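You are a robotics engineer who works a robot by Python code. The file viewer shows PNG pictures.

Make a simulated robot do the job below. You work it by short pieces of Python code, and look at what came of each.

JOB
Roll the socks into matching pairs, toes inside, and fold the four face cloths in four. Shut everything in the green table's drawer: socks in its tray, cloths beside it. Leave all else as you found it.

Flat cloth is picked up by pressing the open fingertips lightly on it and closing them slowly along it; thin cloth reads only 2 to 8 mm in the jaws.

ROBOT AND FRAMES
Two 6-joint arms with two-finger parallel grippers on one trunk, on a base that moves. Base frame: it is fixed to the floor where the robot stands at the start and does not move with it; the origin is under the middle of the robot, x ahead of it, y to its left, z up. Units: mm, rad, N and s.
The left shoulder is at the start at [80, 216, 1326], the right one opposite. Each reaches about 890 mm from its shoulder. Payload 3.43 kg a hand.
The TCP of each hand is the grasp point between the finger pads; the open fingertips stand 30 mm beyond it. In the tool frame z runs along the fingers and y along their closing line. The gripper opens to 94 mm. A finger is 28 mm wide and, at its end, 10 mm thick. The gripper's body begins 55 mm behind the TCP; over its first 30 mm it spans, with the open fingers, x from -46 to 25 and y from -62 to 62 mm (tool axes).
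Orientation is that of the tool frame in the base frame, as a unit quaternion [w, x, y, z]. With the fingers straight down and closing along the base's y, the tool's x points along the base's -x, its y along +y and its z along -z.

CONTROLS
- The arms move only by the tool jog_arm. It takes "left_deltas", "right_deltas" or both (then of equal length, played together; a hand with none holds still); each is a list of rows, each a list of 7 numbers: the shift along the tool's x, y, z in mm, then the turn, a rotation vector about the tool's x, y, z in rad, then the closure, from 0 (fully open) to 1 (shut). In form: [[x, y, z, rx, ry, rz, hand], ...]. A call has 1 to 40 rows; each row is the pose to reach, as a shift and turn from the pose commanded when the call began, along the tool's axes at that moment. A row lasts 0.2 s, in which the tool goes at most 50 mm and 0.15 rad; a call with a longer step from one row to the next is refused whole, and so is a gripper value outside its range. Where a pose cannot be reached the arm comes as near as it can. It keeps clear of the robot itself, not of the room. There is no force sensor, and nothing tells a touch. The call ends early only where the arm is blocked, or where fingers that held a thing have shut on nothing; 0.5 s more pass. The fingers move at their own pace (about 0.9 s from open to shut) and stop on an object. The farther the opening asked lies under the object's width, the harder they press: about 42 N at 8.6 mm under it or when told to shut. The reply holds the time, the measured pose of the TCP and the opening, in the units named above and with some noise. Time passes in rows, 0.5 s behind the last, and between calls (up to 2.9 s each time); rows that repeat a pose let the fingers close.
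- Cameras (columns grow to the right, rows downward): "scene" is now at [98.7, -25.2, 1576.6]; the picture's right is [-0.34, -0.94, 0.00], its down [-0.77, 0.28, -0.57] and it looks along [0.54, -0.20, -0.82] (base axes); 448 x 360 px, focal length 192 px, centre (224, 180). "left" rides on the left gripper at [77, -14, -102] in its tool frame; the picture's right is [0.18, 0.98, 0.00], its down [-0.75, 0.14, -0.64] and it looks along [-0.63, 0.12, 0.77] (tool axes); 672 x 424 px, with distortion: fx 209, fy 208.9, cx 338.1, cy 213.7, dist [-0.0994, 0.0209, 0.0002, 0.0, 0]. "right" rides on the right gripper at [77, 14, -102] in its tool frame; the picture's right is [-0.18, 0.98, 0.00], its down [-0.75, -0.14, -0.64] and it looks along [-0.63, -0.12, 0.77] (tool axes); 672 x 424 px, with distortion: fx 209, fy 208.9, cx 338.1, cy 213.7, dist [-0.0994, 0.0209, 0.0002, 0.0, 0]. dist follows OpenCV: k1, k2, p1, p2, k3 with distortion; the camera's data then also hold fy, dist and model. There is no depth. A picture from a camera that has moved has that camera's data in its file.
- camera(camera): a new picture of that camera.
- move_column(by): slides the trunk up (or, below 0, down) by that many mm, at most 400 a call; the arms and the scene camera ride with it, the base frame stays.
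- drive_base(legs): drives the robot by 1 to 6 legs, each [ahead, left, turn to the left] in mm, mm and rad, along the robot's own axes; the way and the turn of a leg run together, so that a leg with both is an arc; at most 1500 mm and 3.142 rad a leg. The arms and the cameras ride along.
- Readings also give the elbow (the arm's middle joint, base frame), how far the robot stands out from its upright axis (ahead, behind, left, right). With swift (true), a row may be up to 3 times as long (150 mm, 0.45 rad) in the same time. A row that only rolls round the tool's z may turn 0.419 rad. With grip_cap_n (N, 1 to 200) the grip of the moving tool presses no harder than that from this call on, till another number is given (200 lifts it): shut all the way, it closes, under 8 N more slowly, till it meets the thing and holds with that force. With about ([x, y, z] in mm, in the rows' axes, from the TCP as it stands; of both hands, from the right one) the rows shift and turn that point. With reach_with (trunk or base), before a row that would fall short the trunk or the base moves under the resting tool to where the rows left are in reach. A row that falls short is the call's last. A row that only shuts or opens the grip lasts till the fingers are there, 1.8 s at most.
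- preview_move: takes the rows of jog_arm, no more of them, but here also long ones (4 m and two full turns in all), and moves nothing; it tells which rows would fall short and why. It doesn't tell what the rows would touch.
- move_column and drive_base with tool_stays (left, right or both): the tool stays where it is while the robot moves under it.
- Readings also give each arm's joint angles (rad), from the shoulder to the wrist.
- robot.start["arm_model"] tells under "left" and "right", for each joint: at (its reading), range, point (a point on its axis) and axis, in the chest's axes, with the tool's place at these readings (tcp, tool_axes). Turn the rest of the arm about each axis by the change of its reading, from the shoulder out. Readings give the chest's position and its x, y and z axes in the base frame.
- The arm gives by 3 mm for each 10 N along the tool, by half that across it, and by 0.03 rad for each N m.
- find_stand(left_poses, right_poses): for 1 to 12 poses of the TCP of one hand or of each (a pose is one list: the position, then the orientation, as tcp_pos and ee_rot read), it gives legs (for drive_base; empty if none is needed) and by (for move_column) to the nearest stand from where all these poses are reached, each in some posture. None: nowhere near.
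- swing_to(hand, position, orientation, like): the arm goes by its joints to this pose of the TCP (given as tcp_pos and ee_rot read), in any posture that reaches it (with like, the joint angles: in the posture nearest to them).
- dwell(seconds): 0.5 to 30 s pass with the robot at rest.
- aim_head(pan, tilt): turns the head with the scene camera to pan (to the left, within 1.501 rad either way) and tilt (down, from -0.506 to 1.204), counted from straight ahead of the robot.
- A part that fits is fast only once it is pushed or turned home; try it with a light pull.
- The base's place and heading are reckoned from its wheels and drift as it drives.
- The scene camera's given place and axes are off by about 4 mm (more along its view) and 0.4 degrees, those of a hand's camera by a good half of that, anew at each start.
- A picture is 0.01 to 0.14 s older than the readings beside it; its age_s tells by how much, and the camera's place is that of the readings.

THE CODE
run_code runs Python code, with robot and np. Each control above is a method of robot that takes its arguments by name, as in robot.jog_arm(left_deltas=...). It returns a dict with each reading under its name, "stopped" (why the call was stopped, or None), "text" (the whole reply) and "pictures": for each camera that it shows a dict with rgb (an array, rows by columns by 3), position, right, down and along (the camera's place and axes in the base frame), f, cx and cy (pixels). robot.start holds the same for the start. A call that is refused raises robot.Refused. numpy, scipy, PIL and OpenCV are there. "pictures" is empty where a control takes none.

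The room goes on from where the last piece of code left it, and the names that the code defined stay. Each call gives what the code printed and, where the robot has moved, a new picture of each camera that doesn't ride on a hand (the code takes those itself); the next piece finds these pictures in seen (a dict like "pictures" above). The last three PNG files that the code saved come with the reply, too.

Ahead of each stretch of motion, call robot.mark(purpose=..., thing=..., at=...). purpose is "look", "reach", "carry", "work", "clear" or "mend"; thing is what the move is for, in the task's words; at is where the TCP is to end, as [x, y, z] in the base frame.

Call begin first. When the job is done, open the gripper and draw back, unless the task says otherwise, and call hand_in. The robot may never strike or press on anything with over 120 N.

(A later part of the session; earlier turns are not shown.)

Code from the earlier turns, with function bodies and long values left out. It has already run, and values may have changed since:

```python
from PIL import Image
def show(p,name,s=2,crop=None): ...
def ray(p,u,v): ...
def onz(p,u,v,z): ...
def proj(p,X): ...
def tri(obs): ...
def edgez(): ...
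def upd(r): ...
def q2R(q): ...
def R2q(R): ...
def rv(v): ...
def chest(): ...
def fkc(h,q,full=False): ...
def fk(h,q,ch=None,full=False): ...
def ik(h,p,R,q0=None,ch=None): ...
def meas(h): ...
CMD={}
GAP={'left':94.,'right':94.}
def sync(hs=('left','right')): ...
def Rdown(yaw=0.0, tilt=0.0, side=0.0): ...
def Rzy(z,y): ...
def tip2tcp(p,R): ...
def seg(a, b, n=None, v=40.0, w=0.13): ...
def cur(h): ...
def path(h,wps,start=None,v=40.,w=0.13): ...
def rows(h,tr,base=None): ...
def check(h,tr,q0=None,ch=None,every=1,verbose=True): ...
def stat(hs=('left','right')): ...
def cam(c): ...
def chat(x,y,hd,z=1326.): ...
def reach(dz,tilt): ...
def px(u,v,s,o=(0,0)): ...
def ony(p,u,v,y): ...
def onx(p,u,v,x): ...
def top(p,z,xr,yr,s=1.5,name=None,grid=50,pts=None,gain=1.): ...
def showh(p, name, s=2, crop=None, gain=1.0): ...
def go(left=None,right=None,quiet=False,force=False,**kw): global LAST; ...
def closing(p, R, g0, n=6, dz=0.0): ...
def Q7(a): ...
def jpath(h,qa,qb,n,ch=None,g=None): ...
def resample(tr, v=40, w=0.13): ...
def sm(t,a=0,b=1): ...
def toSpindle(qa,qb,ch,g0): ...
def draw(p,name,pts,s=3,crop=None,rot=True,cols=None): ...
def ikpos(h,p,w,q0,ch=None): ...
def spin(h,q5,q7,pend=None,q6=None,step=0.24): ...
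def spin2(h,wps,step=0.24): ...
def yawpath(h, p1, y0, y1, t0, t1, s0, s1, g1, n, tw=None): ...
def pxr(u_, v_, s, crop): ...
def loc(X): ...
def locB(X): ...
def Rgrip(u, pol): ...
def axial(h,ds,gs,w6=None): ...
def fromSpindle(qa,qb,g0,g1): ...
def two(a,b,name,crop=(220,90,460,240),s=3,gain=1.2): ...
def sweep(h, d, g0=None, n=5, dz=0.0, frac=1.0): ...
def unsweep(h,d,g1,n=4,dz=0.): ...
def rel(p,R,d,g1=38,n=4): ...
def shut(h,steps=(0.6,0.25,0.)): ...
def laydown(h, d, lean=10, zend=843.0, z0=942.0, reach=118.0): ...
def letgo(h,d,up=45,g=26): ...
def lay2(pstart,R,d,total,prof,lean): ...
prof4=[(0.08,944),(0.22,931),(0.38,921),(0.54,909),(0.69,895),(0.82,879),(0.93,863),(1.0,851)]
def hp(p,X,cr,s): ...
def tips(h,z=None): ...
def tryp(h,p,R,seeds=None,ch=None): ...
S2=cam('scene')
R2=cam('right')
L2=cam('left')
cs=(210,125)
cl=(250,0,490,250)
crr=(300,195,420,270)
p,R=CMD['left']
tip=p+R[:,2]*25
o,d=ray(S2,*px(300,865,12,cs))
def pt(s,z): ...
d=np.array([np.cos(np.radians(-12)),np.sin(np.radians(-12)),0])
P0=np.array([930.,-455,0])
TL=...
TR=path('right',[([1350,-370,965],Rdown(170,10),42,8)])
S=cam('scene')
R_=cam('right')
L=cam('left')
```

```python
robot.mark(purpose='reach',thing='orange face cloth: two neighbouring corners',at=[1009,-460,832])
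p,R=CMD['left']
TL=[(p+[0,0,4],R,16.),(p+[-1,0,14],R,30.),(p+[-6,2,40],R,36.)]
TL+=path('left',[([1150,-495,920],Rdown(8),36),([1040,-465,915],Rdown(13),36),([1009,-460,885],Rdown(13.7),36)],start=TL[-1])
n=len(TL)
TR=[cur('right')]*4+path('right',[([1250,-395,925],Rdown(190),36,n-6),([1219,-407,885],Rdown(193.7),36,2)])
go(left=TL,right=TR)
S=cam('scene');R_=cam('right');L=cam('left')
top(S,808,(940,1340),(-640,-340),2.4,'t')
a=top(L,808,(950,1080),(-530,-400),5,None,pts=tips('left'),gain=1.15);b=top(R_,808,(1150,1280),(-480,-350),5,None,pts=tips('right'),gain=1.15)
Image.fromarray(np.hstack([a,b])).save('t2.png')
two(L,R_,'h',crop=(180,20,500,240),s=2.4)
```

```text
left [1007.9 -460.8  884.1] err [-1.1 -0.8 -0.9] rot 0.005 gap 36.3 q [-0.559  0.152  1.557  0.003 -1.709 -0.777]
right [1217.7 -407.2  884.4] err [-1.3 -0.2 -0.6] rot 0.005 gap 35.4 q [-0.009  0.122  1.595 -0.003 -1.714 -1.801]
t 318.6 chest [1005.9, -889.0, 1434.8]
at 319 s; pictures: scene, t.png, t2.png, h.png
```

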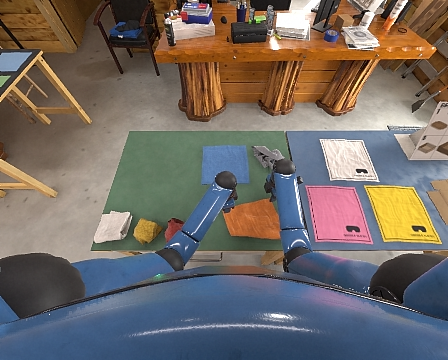

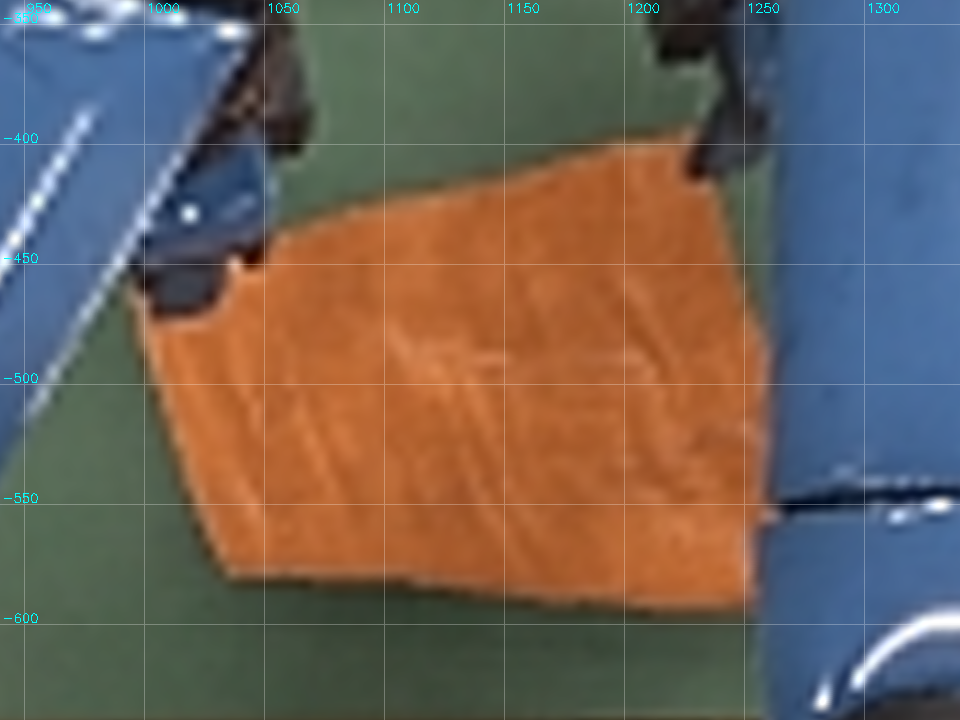

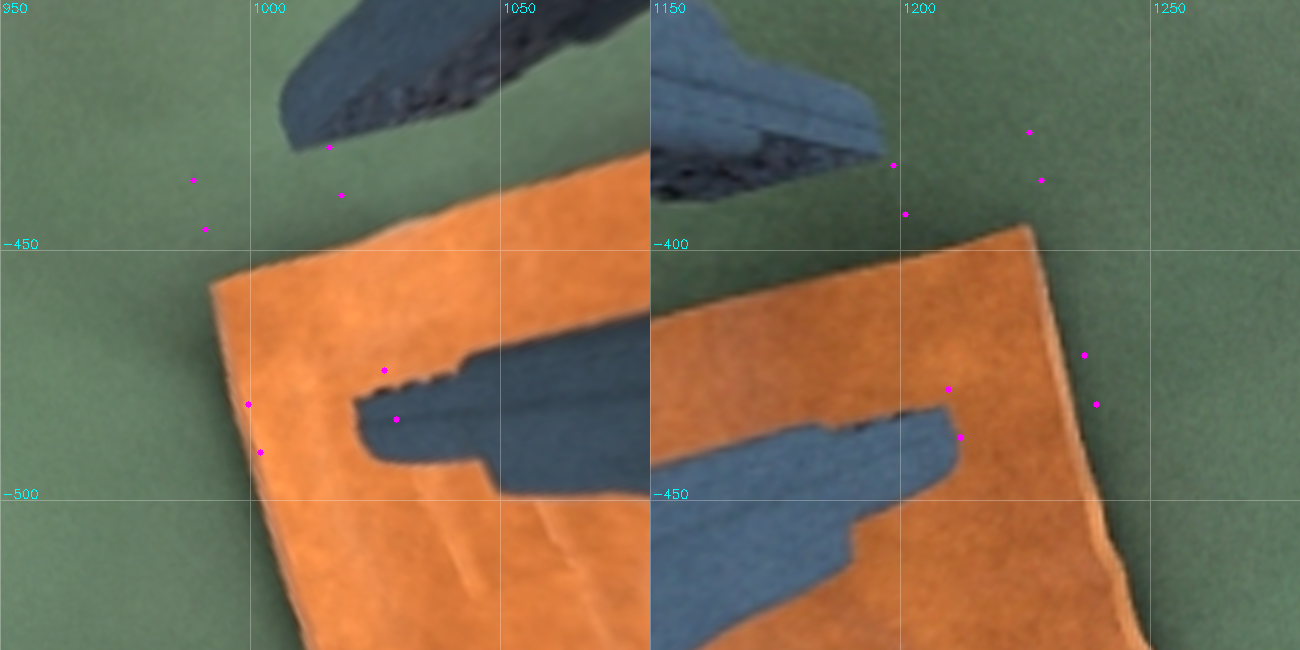

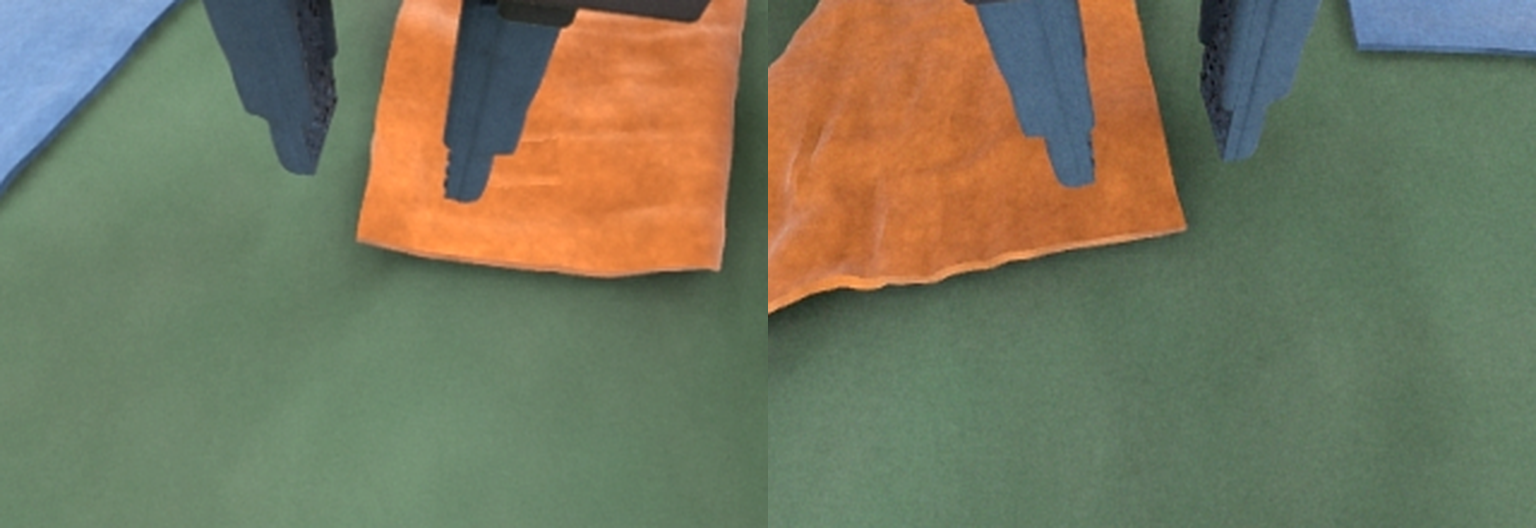

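```python
Lp=np.array([1011.5,-461.5,832]);Rp=np.array([1212.5,-409,832])
go(left=path('left',[(Lp+[0,0,14],Rdown(14.5),36,1),(Lp,None,None,1),(None,None,None,1)]),right=path('right',[(Rp+[0,0,14],Rdown(194.5),36,1),(Rp,None,None,1),(None,None,None,1)]))
go(left=shut('left',(0.5,0.)),right=shut('right',(0.5,0.)))
Lc=cam('left');Rc=cam('right');two(Lc,Rc,'h')
W=np.linalg.norm((Rp-Lp)[:2]);print(W)
def pair(c,head,W,lean):
    # both hands on one edge: centre c, edge heading head (deg), fingers leaning by lean toward the left of the heading
    u=np.array([np.cos(np.radians(head)),np.sin(np.radians(head)),0.]);c=np.array(c,float)
    return (c-u*W/2,Rdown(head,0,lean),0.),(c+u*W/2,Rdown(head+180,0,-lean),0.)
def pairpath(wps,v=40.,w=0.13):
    TL=[];TR=[];a=cur('left');b=cur('right')
    for wp in wps:
        l,r=pair(*wp[:4]);n=wp[4] if len(wp)>4 else max(len(seg(a,l,None,v,w)),len(seg(b,r,None,v,w)))
        TL+=seg(a,l,n,v,w);TR+=seg(b,r,n,v,w);a,b=l,r
    return TL,TR
TL,TR=pairpath([([1114,-440,870],14,W,2),([1140,-445,950],10,W,15),([1200,-440,1040],3,W+2,32),([1232,-440,1085],0,W+3,40)])
check('left',TL);check('right',TR)
```

```text
left [1011.2 -461.9  833.4] err [-0.3 -0.4  1.4] rot 0.005 gap 36.0 q [-0.565  0.166  1.377  0.005 -1.543 -0.757]
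right [1211.8 -409.5  833.3] err [-0.7 -0.5  1.3] rot 0.008 gap 35.4 q [-0.023  0.127  1.426 -0.003 -1.552 -1.794]
t 319.5 chest [1005.6, -890.7, 1435.1]
left [1011.8 -462.6  833.4] err [ 0.3 -1.1  1.4] rot 0.006 gap 3.3 q [-0.571  0.168  1.375  0.002 -1.548 -0.754]
right [1211.6 -409.9  833.2] err [-0.9 -0.9  1.2] rot 0.005 gap 8.1 q [-0.023  0.127  1.426 -0.002 -1.553 -1.796]
t 329.6 chest [1005.8, -890.5, 1434.9]
207.7432309366541
left n 9 maxerr 0.0 at 0 min [-0.96  0.12  1.52 -0.56 -1.74 -0.82] max [-0.59  0.26  1.9  -0.03 -1.64 -0.73] end [-0.96  0.26  1.9  -0.56 -1.69 -0.82] maxstep 0.10
right n 9 maxerr 0.0 at 0 min [-0.01 -0.12  1.59  0.01 -1.67 -1.92] max [ 0.46  0.09  2.37  0.29 -1.6  -1.8 ] end [ 0.46 -0.12  2.37  0.29 -1.6  -1.92] maxstep 0.14
at 330 s; pictures: scene, h.png
```

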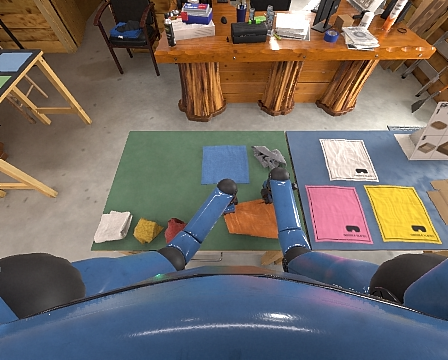

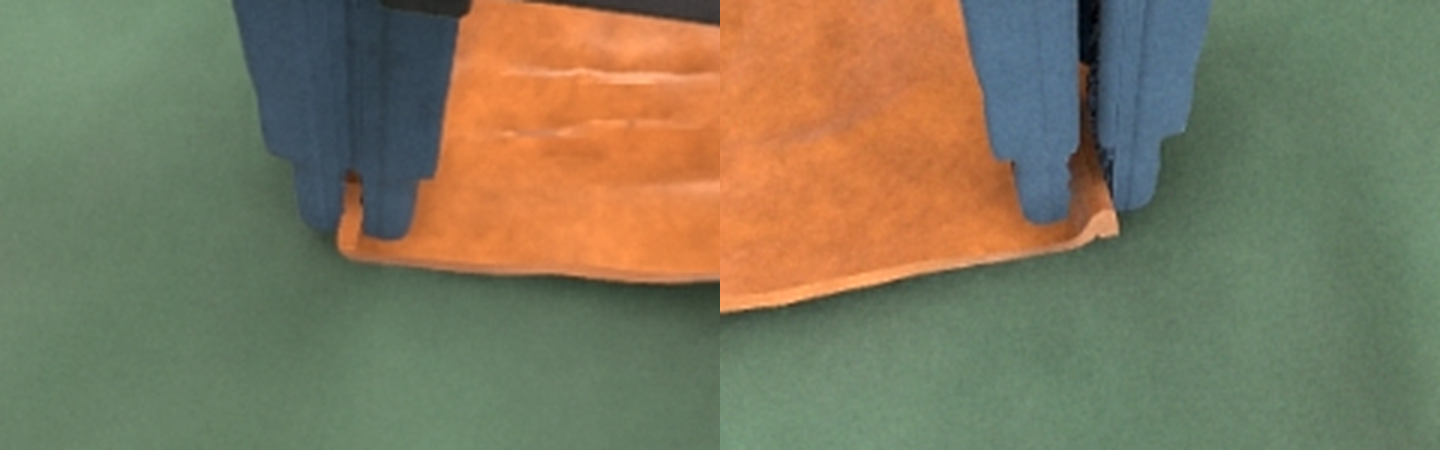

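```python
robot.mark(purpose='work',thing='orange face cloth: spread it and fold in half',at=[1236,-420,1085])
XC=1236
up=[([1114,-440,870],14,W,2),([1140,-440,950],10,W,15),([1200,-430,1040],3,W+1,32),([XC,-420,1088],0,W+2,40)]
down=[([XC,-450,1062],0,W+2,37),([XC,-500,1040],0,W+2,33),([XC,-550,1012],0,W+2,28),([XC,-595,978],0,W+2,20),([XC,-630,945],0,W+2,12)]
TL,TR=pairpath(up+down);check('left',TL);check('right',TR)
TL,TR=pairpath(up)
go(left=TL,right=TR)
S=cam('scene');R_=cam('right');L=cam('left')
show(S,'s',6,(200,110,360,260))
two(L,R_,'h',crop=(130,0,550,300),s=1.8)
```

```text
left n 18 maxerr 0.0 at 0 min [-1.19  0.05  1.52 -0.54 -1.83 -0.84] max [-0.59  0.3   1.93 -0.03 -1.64 -0.44] end [-1.19  0.05  1.85 -0.2  -1.82 -0.44] maxstep 0.09
right n 18 maxerr 0.0 at 0 min [-0.01 -0.48  1.59  0.01 -1.68 -2.26] max [ 0.72  0.09  2.41  0.29 -1.6  -1.8 ] end [ 0.72 -0.48  2.32  0.14 -1.68 -2.26] maxstep 0.13
left [1131.  -420.7 1087.4] err [-0.1 -0.7 -0.6] rot 0.008 gap 3.0 q [-0.927  0.302  1.857 -0.539 -1.681 -0.841]
right [1339.7 -419.8 1087.5] err [-1.2  0.2 -0.5] rot 0.005 gap 8.4 q [ 0.435 -0.059  2.323  0.274 -1.614 -1.899]
t 332.0 chest [1006.1, -888.7, 1434.8]
at 334 s; pictures: scene, s.png, h.png
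```

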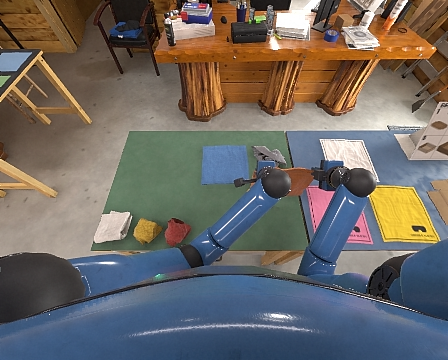

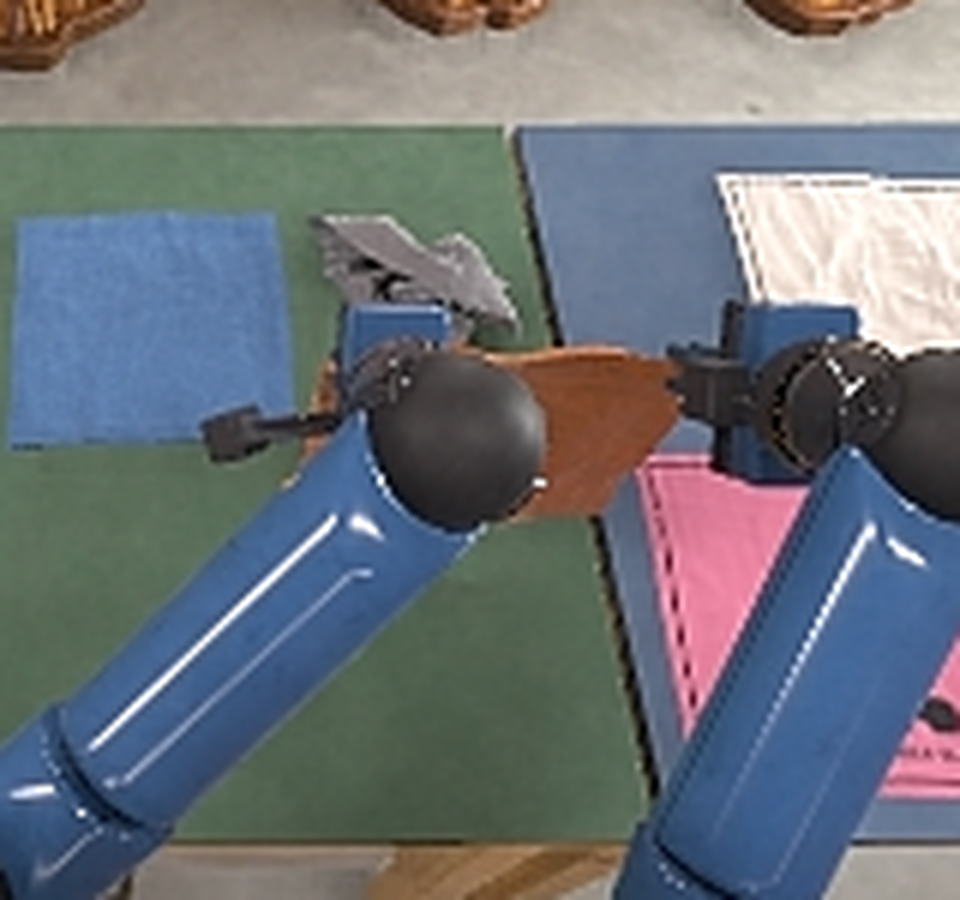

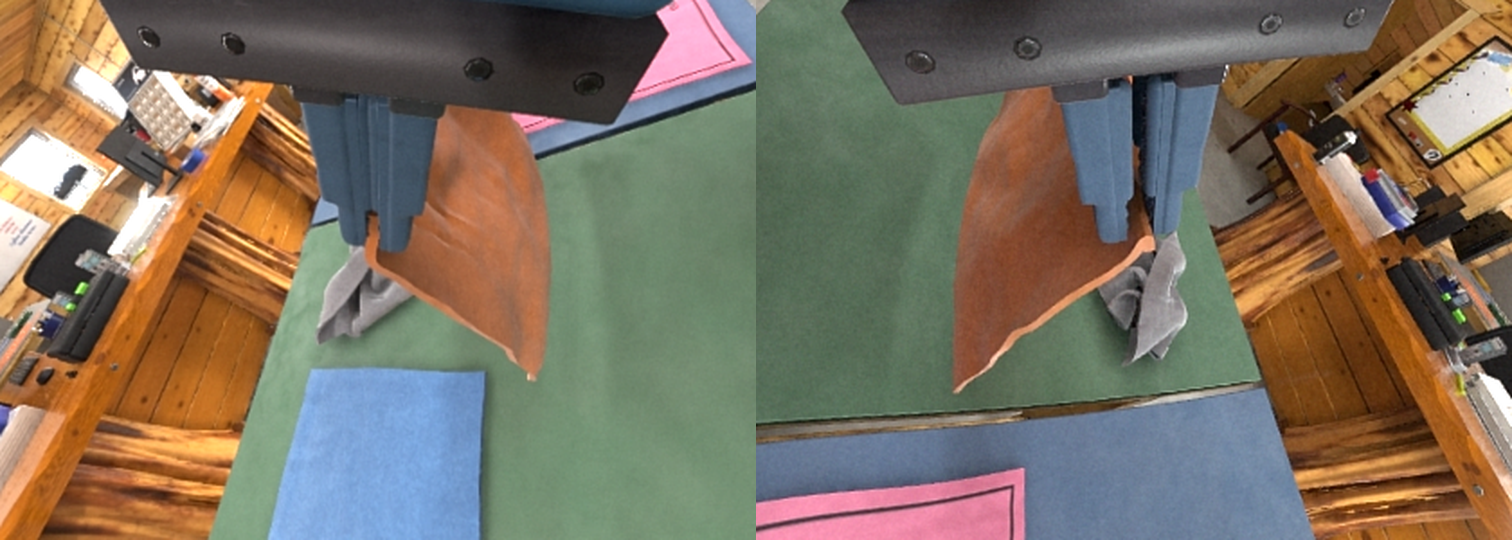

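```python
down=[([XC,-445,1064],0,W+2,37),([XC,-490,1042],0,W+2,33),([XC,-540,1016],0,W+2,28),([XC,-585,984],0,W+2,20),([XC,-622,948],0,W+2,12)]
TL,TR=pairpath(down)
go(left=TL,right=TR)
S=cam('scene');R_=cam('right');L=cam('left')
a=top(L,806,(1070,1400),(-660,-400),2.2,None,gain=1.15);b=top(R_,806,(1070,1400),(-660,-400),2.2,None,gain=1.15)
Image.fromarray(np.hstack([a,b])).save('t2.png')
two(L,R_,'h',crop=(130,0,550,300),s=1.8)
```

```text
STOPPED: None
time: 336.4
left_tcp_pos: [1130.9, -470.1, 1051.7]
left_ee_rot: [-0.002, 0.0, 0.954, 0.301]
left_finger_gap: 3.0
left_joint angles: [-0.998, 0.22, 0.0, 1.888, -0.511, -1.724, -0.754]
left_elbow: [887.0, -747.0, 1089.0]
left hand out of reach, approached as far as the arm can: row 3 (row 3: the arm would meet the robot's body; short by 23.0 mm and 0.035 rad)
right_tcp_pos: [1339.7, -490.4, 1041.5]
right_ee_rot: [-0.285, 0.959, 0.0, -0.002]
right_finger_gap: 8.1
right_joint angles: [0.527, -0.241, 0.0, 2.377, 0.279, -1.623, -2.004]
right_elbow: [1196.0, -852.0, 1074.0]
left joints allow a turn about the tool's z of: [2.094, -3.665]
right joints allow a turn about the tool's z of: [4.887, -0.873]
trunk travel left (down, up): [-767.0, 73.0]
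robot x, y, heading: [1007.9, -885.3, 1.568]
stands out: [450.0, 410.0, 320.0, 440.0]
chest position: [1006.1, -888.6, 1434.8]
chest axes: [[-0.0029, 1.0, -0.0004], [-1.0, -0.0029, 0.0002], [0.0002, 0.0004, 1.0]]
head pan, tilt: [0.0, 1.052]
left [1130.9 -470.1 1051.7] err [ -0.2 151.9 103.7] rot 0.402 gap 3.0 q [-0.998  0.22   1.888 -0.511 -1.724 -0.754]
right [1339.7 -490.4 1041.5] err [ -1.2 131.6  93.5] rot 0.368 gap 8.1 q [ 0.527 -0.241  2.377  0.279 -1.623 -2.004]
t 336.4 chest [1006.1, -888.6, 1434.8]
Traceback (most recent call last):
  File "code91", line 4, in <module>
    go(left=TL,right=TR)
    ~~^^^^^^^^^^^^^^^^^^
  File "code19", line 18, in go
    print('STOPPED:',r['stopped']);print(r['text']);stat(T);sync(T);raise Exception('stopped')
                                                                    ^^^^^^^^^^^^^^^^^^^^^^^^^^
Exception: stopped
at 337 s; pictures: scene
```

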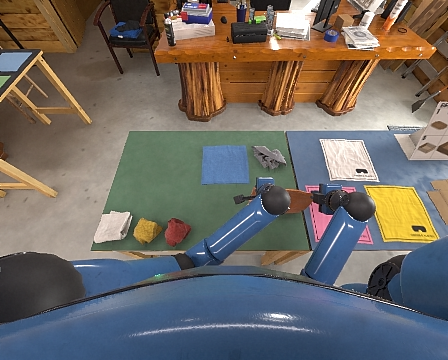

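```python
def pv(left=None,right=None):
    T={h:list(t) for h,t in(('left',left),('right',right)) if t}
    n=max(len(t) for t in T.values())
    for t in T.values(): t+=[t[-1]]*(n-len(t))
    idx=np.unique(np.linspace(0,n-1,min(n,40)).round().astype(int))
    r=robot.preview_move(**{h+'_deltas':rows(h,[t[i] for i in idx]) for h,t in T.items()})
    return r['text']
print(CMD['left'][0],CMD['right'][0],GAP)
for xc in(1236,1200,1170,1140,1100):
    down=[([(xc+XC)/2,-495,1035],0,W+2,24),([xc,-540,1008],0,W+2,14),([xc,-585,978],0,W+2,6),([xc,-620,946],0,W+2,0)]
    TL,TR=pairpath(down);print(xc,len(TL),pv(TL,TR)[:700]);print()
```

```text
[1130.9 -470.1 1051.7] [1339.7 -490.4 1041.5] {'left': np.float64(0.0), 'right': np.float64(0.0)}
1236 8 left hand would fall short: row 4, 5, 6, 7, 8 (row 4: the arm would meet the robot's body; short by 8.0 mm and 0.017 rad; no clear posture reaches the last pose from here; it does with the base -100.0 mm ahead and 0.0 to the left; it does with the tool turned by [-0.262, 0.0, 0.0] rad about the base axes; with reach_with the robot looks for a place from which the rows are in reach)
right hand would fall short: row 7, 8 (row 7: the arm would meet the robot's body; short by 9.0 mm and 0.017 rad; no clear posture reaches the last pose from here; it does with the base 0.0 mm ahead and 100.0 to the left; it does with the tool turned by [0.0, -0.262, 0.0] rad about the base axes; with reach_with t

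1200 8 left hand would fall short: row 7, 8 (row 7: the arm would meet the robot's body; short by 6.0 mm and 0.017 rad; the last pose is in reach with the trunk moved by 50.0 mm; with reach_with the robot looks for a place from which the rows are in reach)
right hand would fall short: row 8 (row 8: the arm would meet the robot's body; short by 7.0 mm and 0.017 rad; no clear posture reaches the last pose from here; it does with the base 0.0 mm ahead and 100.0 to the left; it does with the tool turned by [0.0, -0.262, 0.0] rad about the base axes; with reach_with the robot looks for a place from which the rows are in reach)

1170 8 every row is in reach

1140 8 every row is in reach

1100 9 every row is in reach
at 338 s; pictures: scene
```

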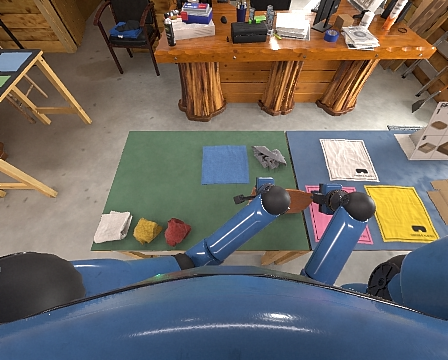

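```python
GAP['left']=0.;GAP['right']=0.
XC=1168
down=[([1200,-462,1062],0,W+2,35),([XC,-462,1060],0,W+2,32),([XC,-497,1037],0,W+2,24),([XC,-540,1010],0,W+2,14),([XC,-585,979],0,W+2,6),([XC,-620,946],0,W+2,0)]
TL,TR=pairpath(down);t_=pv(TL,TR);print(t_)
if 'every row' in t_:
    go(left=TL,right=TR)
    S=cam('scene');R_=cam('right');L=cam('left')
    a=top(L,806,(1000,1330),(-660,-400),2.2,None,gain=1.15);b=top(R_,806,(1000,1330),(-660,-400),2.2,None,gain=1.15)
    Image.fromarray(np.hstack([a,b])).save('t2.png')
    two(L,R_,'h',crop=(130,0,550,300),s=1.8)
```

```text
every row is in reach
left [1062.9 -620.5  945.7] err [-0.2 -0.5 -0.3] rot 0.003 gap 3.0 q [-0.967 -0.04   1.979  0.002 -1.937 -0.609]
right [1273.2 -620.3  945.8] err [ 0.3 -0.3 -0.2] rot 0.007 gap 3.9 q [ 0.265 -0.435  2.311 -0.007 -1.878 -1.834]
t 340.6 chest [1006.0, -888.8, 1434.8]
at 341 s; pictures: scene, t2.png, h.png
```

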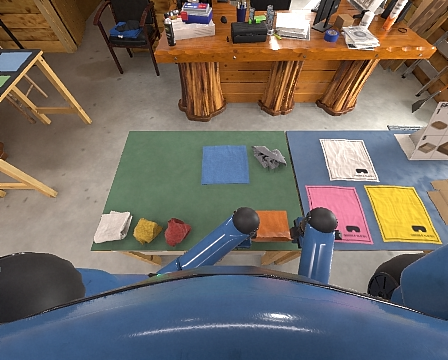

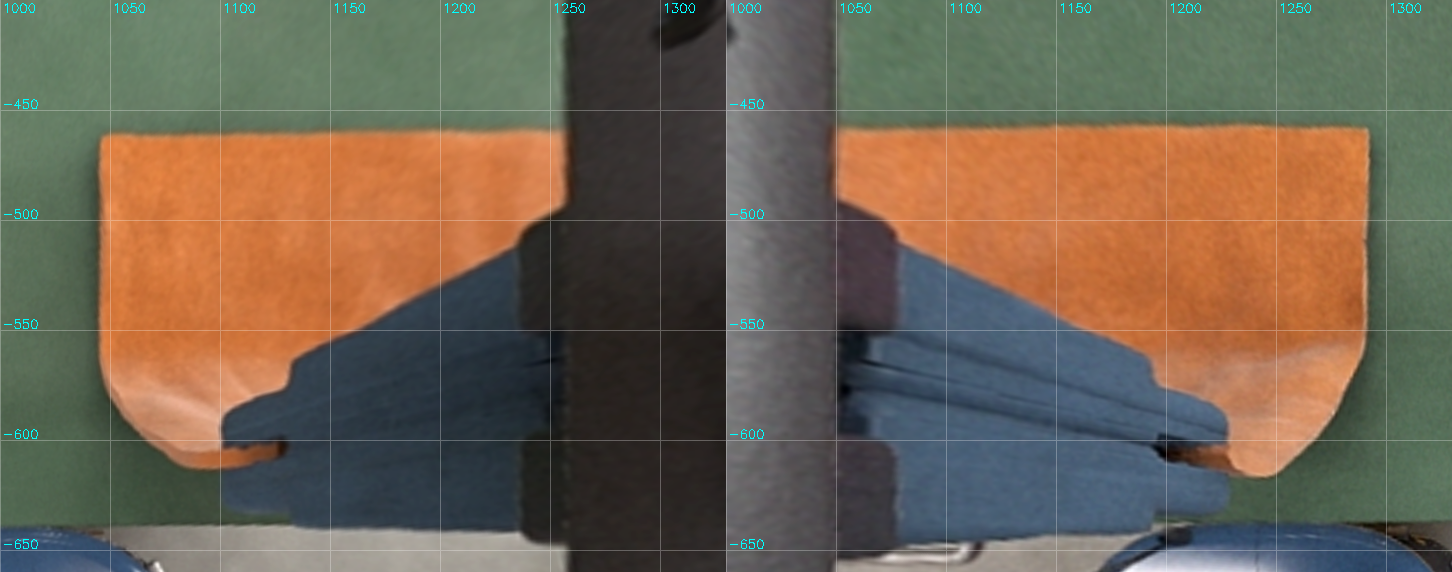

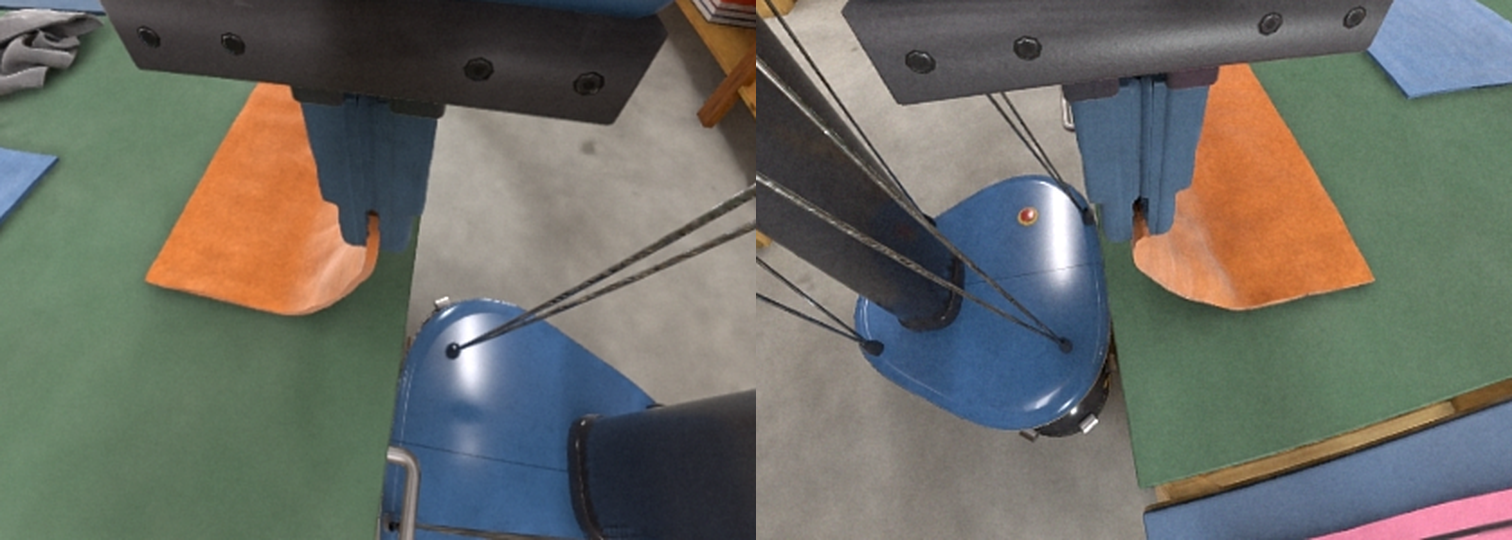

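```python
XC=1169
over=[([XC,-588,939],0,W+2,0,1),([XC,-555,928],0,W+2,-2,1),([XC,-524,910],0.3,W+2,-4,1),([XC,-498,887],0.6,W+2,-6,1),([XC,-480,864],0.7,W+2,-8,1),([XC,-471,845],0.7,W+2,-8,1)]
TL,TR=pairpath(over);t_=pv(TL,TR);print(t_)
if 'every row' in t_:
    go(left=TL,right=TR)
    S=cam('scene');R_=cam('right');L=cam('left')
    two(L,R_,'h',crop=(180,20,500,240),s=2.4)
    top(S,810,(1000,1330),(-660,-400),3,'t')
```

```text
every row is in reach
left [1064.5 -472.6  844.6] err [ 0.4 -0.3 -0.4] rot 0.008 gap 3.0 q [-0.644  0.3    1.222  0.087 -1.639 -0.922]
right [1274.5 -469.8  844.7] err [ 0.6 -0.1 -0.3] rot 0.008 gap 3.9 q [ 0.143  0.042  1.562 -0.028 -1.74  -1.721]
t 342.4 chest [1006.0, -889.1, 1434.9]
at 342 s; pictures: scene, h.png, t.png
```

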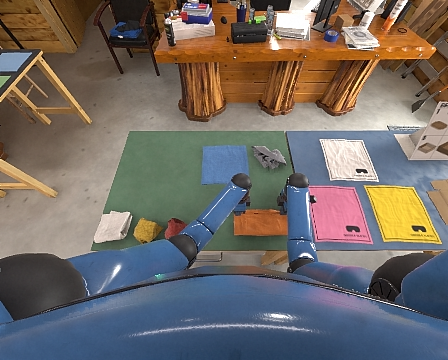

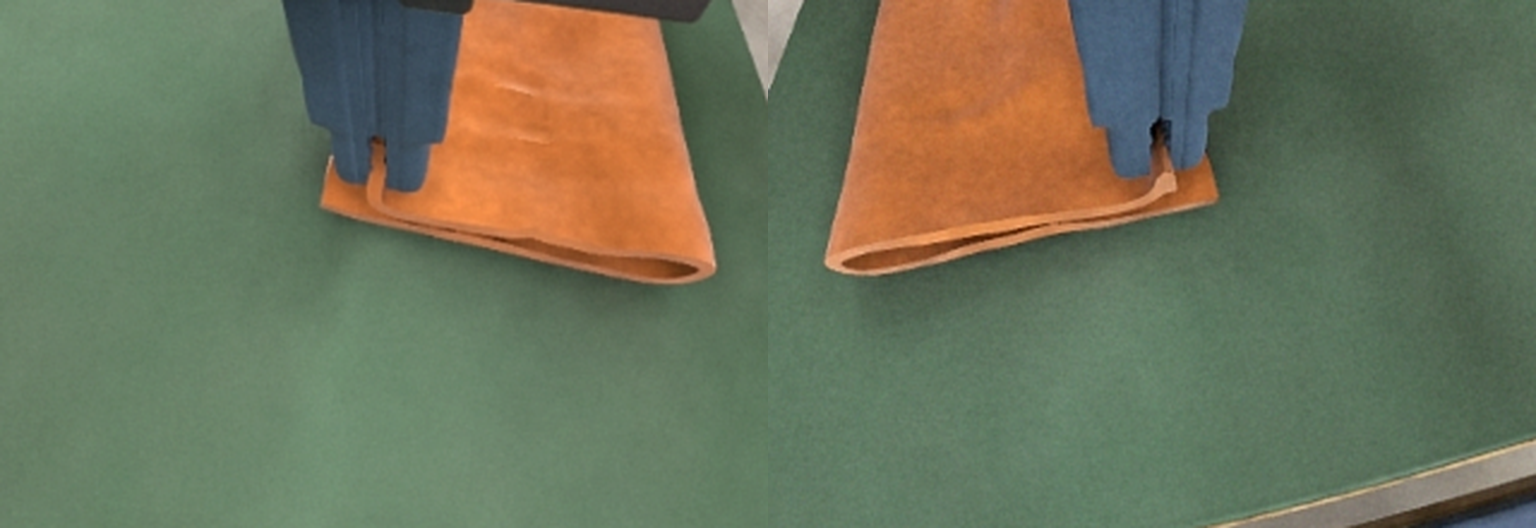

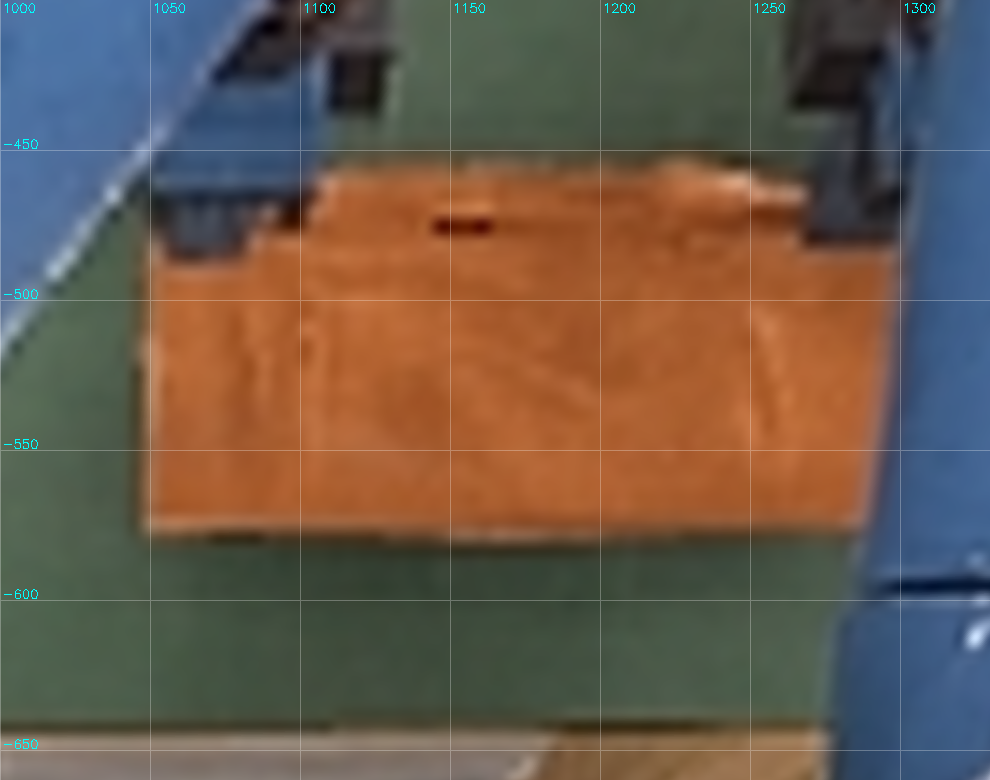

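```python
robot.mark(purpose='reach',thing='orange face cloth: middle of the strip, for the second fold',at=[1165,-522,834])
TL=letgo('left',[0,1,0],up=45,g=26);TR=letgo('right',[0,1,0],up=45,g=26)
TL+=path('left',[([1000,-450,940],Rdown(15),40),([900,-450,960],Rdown(35),40)],start=TL[-1])
TR+=path('right',[([1250,-465,925],Rdown(155),45,3),([1195,-505,915],Rdown(108),52,7),([1166,-522,885],Rdown(90.5),52,3)],start=TR[-1])
t_=pv(TL,TR);print(t_)
if 'every row' in t_:
    go(left=TL,right=TR)
    S=cam('scene');R_=cam('right');L=cam('left')
    top(S,810,(1000,1330),(-660,-400),3,'t')
    top(R_,810,(1000,1330),(-660,-400),3,'t2',pts=tips('right'))
```

```text
every row is in reach
Traceback (most recent call last):
  File "code95", line 8, in <module>
    go(left=TL,right=TR)
    ~~^^^^^^^^^^^^^^^^^^
  File "code19", line 15, in go
    r=upd(robot.jog_arm(**a,**kw));LAST=r
          ~~~~~~~~~~~~~^^^^^^^^^^
Refused: row 5 steps farther than a row can; nothing moved
at 342 s; pictures: scene
```

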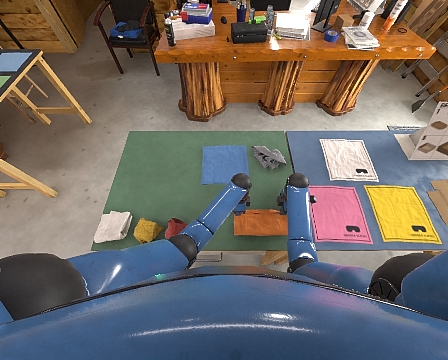

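```python
TL=letgo('left',[0,1,0],up=45,g=26);TR=letgo('right',[0,1,0],up=45,g=26)
TL+=path('left',[([1000,-450,940],Rdown(15),40),([900,-450,960],Rdown(35),40)],start=TL[-1])
TR+=path('right',[([1250,-465,925],Rdown(155),45),([1195,-505,915],Rdown(108),52),([1166,-522,885],Rdown(90.5),52)],start=TR[-1],w=0.145)
go(left=TL,right=TR)
S=cam('scene');R_=cam('right');L=cam('left')
top(S,810,(1000,1330),(-660,-400),3,'t')
top(R_,810,(1000,1330),(-660,-400),3,'t2',pts=tips('right'))
```

```text
left [ 900.3 -450.4  959. ] err [ 0.3 -0.4 -1. ] rot 0.008 gap 40.8 q [-0.3    0.087  1.876  0.002 -1.963 -0.67 ]
right [1166.4 -522.   884. ] err [ 0.4  0.  -1. ] rot 0.007 gap 52.8 q [-0.188 -0.175  1.916 -0.003 -1.745  0.183]
t 346.2 chest [1005.8, -889.0, 1434.8]
at 346 s; pictures: scene, t.png, t2.png
```

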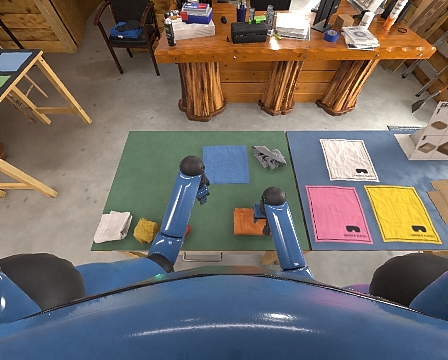

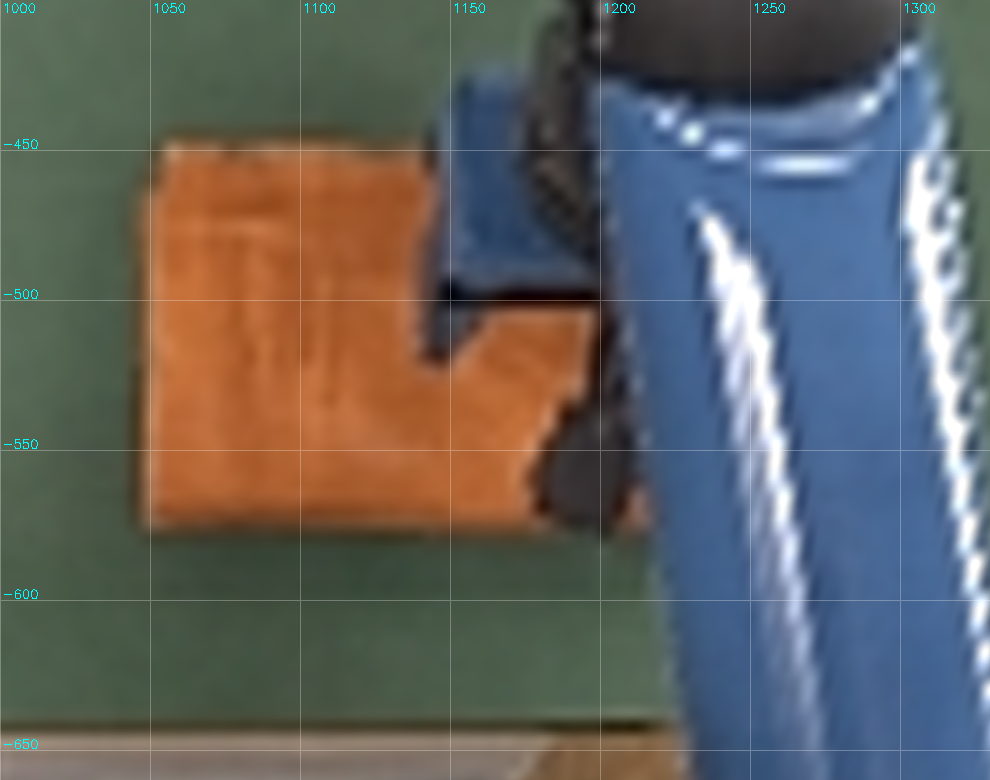

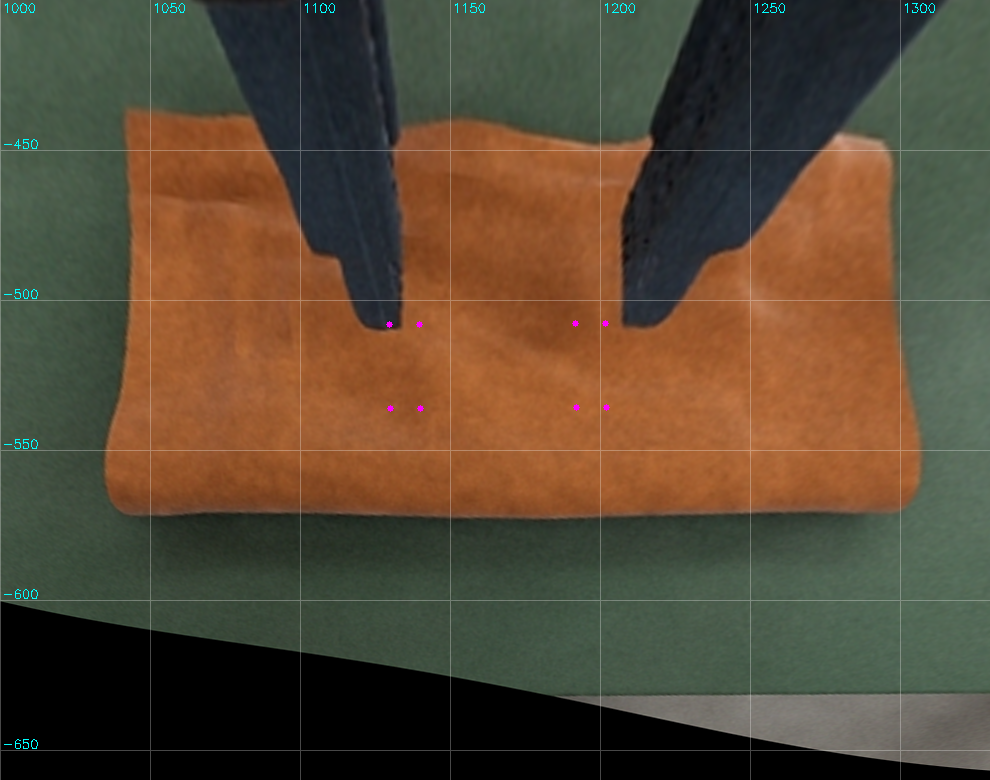

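```python
go(right=path('right',[([1165.5,-520,850],None,52,1),([1165.5,-520,834],None,52,1),(None,None,None,1)]))
go(right=shut('right',(0.5,0.)))
robot.mark(purpose='work',thing='orange face cloth: fold in four',at=[1352,-545,851])
T=path('right',[([1165,-521,870],None,0,1),([1158,-530,915],None,0,1),([1150,-540,958],None,0,1)])
go(right=T)
S=cam('scene');R_=cam('right');L=cam('left')
showh(R_,'h',3,(180,0,500,240),1.15);showh(L,'h2',3,(100,100,420,340),1.15)
T=lay2(CMD['right'][0],CMD['right'][1],[1,0,0],202,prof4,18);print(pv(None,T))
```

```text
right [1166.3 -519.4  836.4] err [0.8 0.6 2.4] rot 0.003 gap 48.9 q [-0.185 -0.166  1.758 -0.002 -1.593  0.18 ]
t 347.6 chest [1005.7, -890.0, 1434.8]
right [1166.4 -518.6  837.4] err [0.9 1.4 3.4] rot 0.005 gap 8.7 q [-0.187 -0.166  1.761 -0.002 -1.593  0.183]
t 349.5 chest [1005.9, -889.7, 1434.9]
right [1150.4 -539.9  957.6] err [ 0.4  0.1 -0.4] rot 0.005 gap 8.7 q [-0.255 -0.18   2.155  0.    -1.979  0.251]
t 350.6 chest [1005.8, -888.9, 1434.8]
every row is in reach
at 352 s; pictures: scene, h.png, h2.png
```

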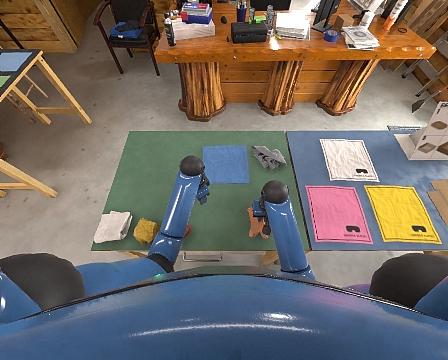

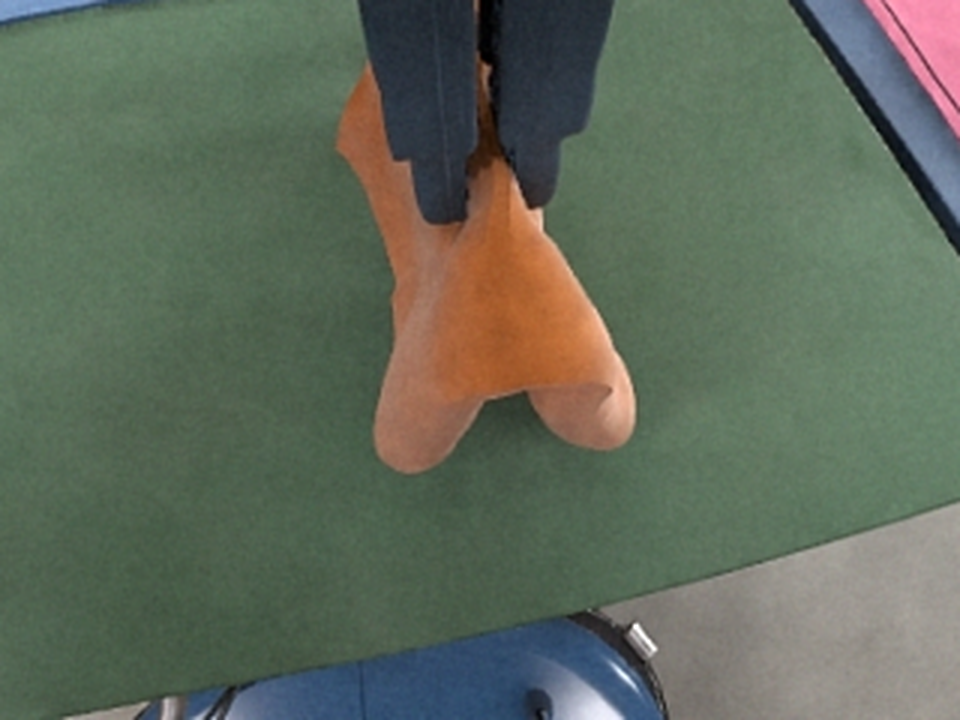

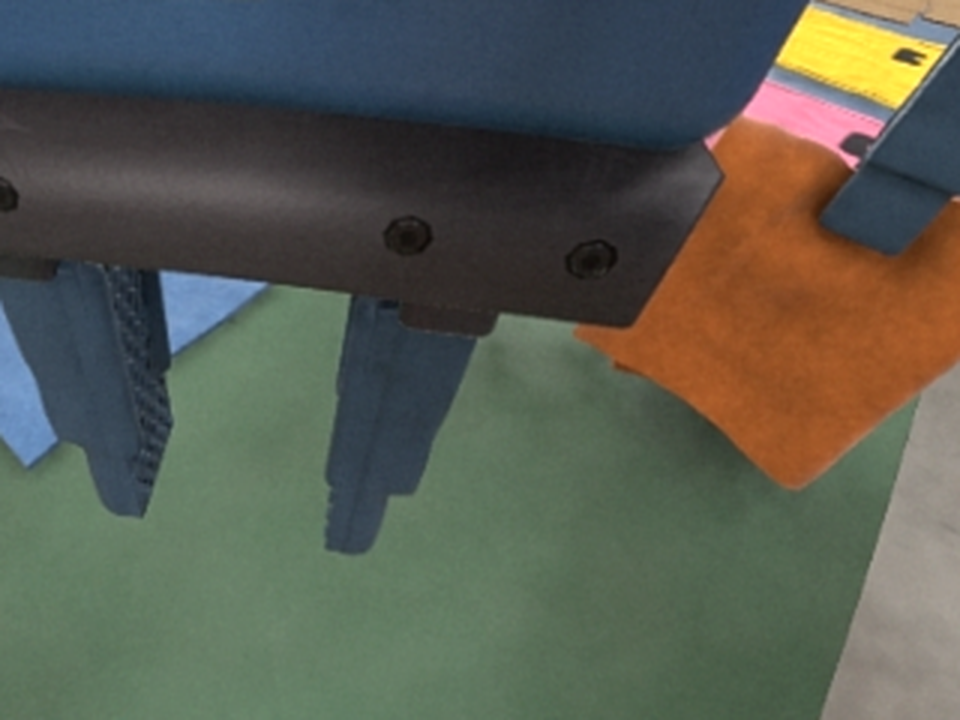

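```python
T=lay2(CMD['right'][0],CMD['right'][1],[1,0,0],196,prof4,18)
go(right=T)
Rc=cam('right');showh(Rc,'h2',3,(180,0,500,240),1.15)
robot.mark(purpose='reach',thing='grey face cloth',at=[1280,-230,880])
T=letgo('right',[1,0,0],up=45,g=26)
T+=path('right',[([1350,-490,945],Rdown(90,8),40),([1300,-330,950],Rdown(88,24),40),([1275,-215,935],Rdown(88,35),40)],start=T[-1])
print(pv(None,T))
go(right=T)
S=cam('scene');R_=cam('right')
top(S,815,(1120,1420),(-660,-400),3,'t')
showh(R_,'h',4,(210,60,490,260),1.2)
```

```text
right [1346.9 -540.1  850.6] err [ 0.9 -0.1 -0.4] rot 0.009 gap 8.7 q [ 0.611 -0.079  1.689  0.255 -1.782 -0.581]
t 354.5 chest [1006.2, -888.9, 1434.8]
every row is in reach
right [1275.6 -215.   934.8] err [ 0.6  0.  -0.2] rot 0.007 gap 40.8 q [ 0.105  0.351  1.321  0.037 -1.066 -0.07 ]
t 358.0 chest [1006.0, -889.4, 1434.8]
at 358 s; pictures: scene, h2.png, t.png, h.png
```

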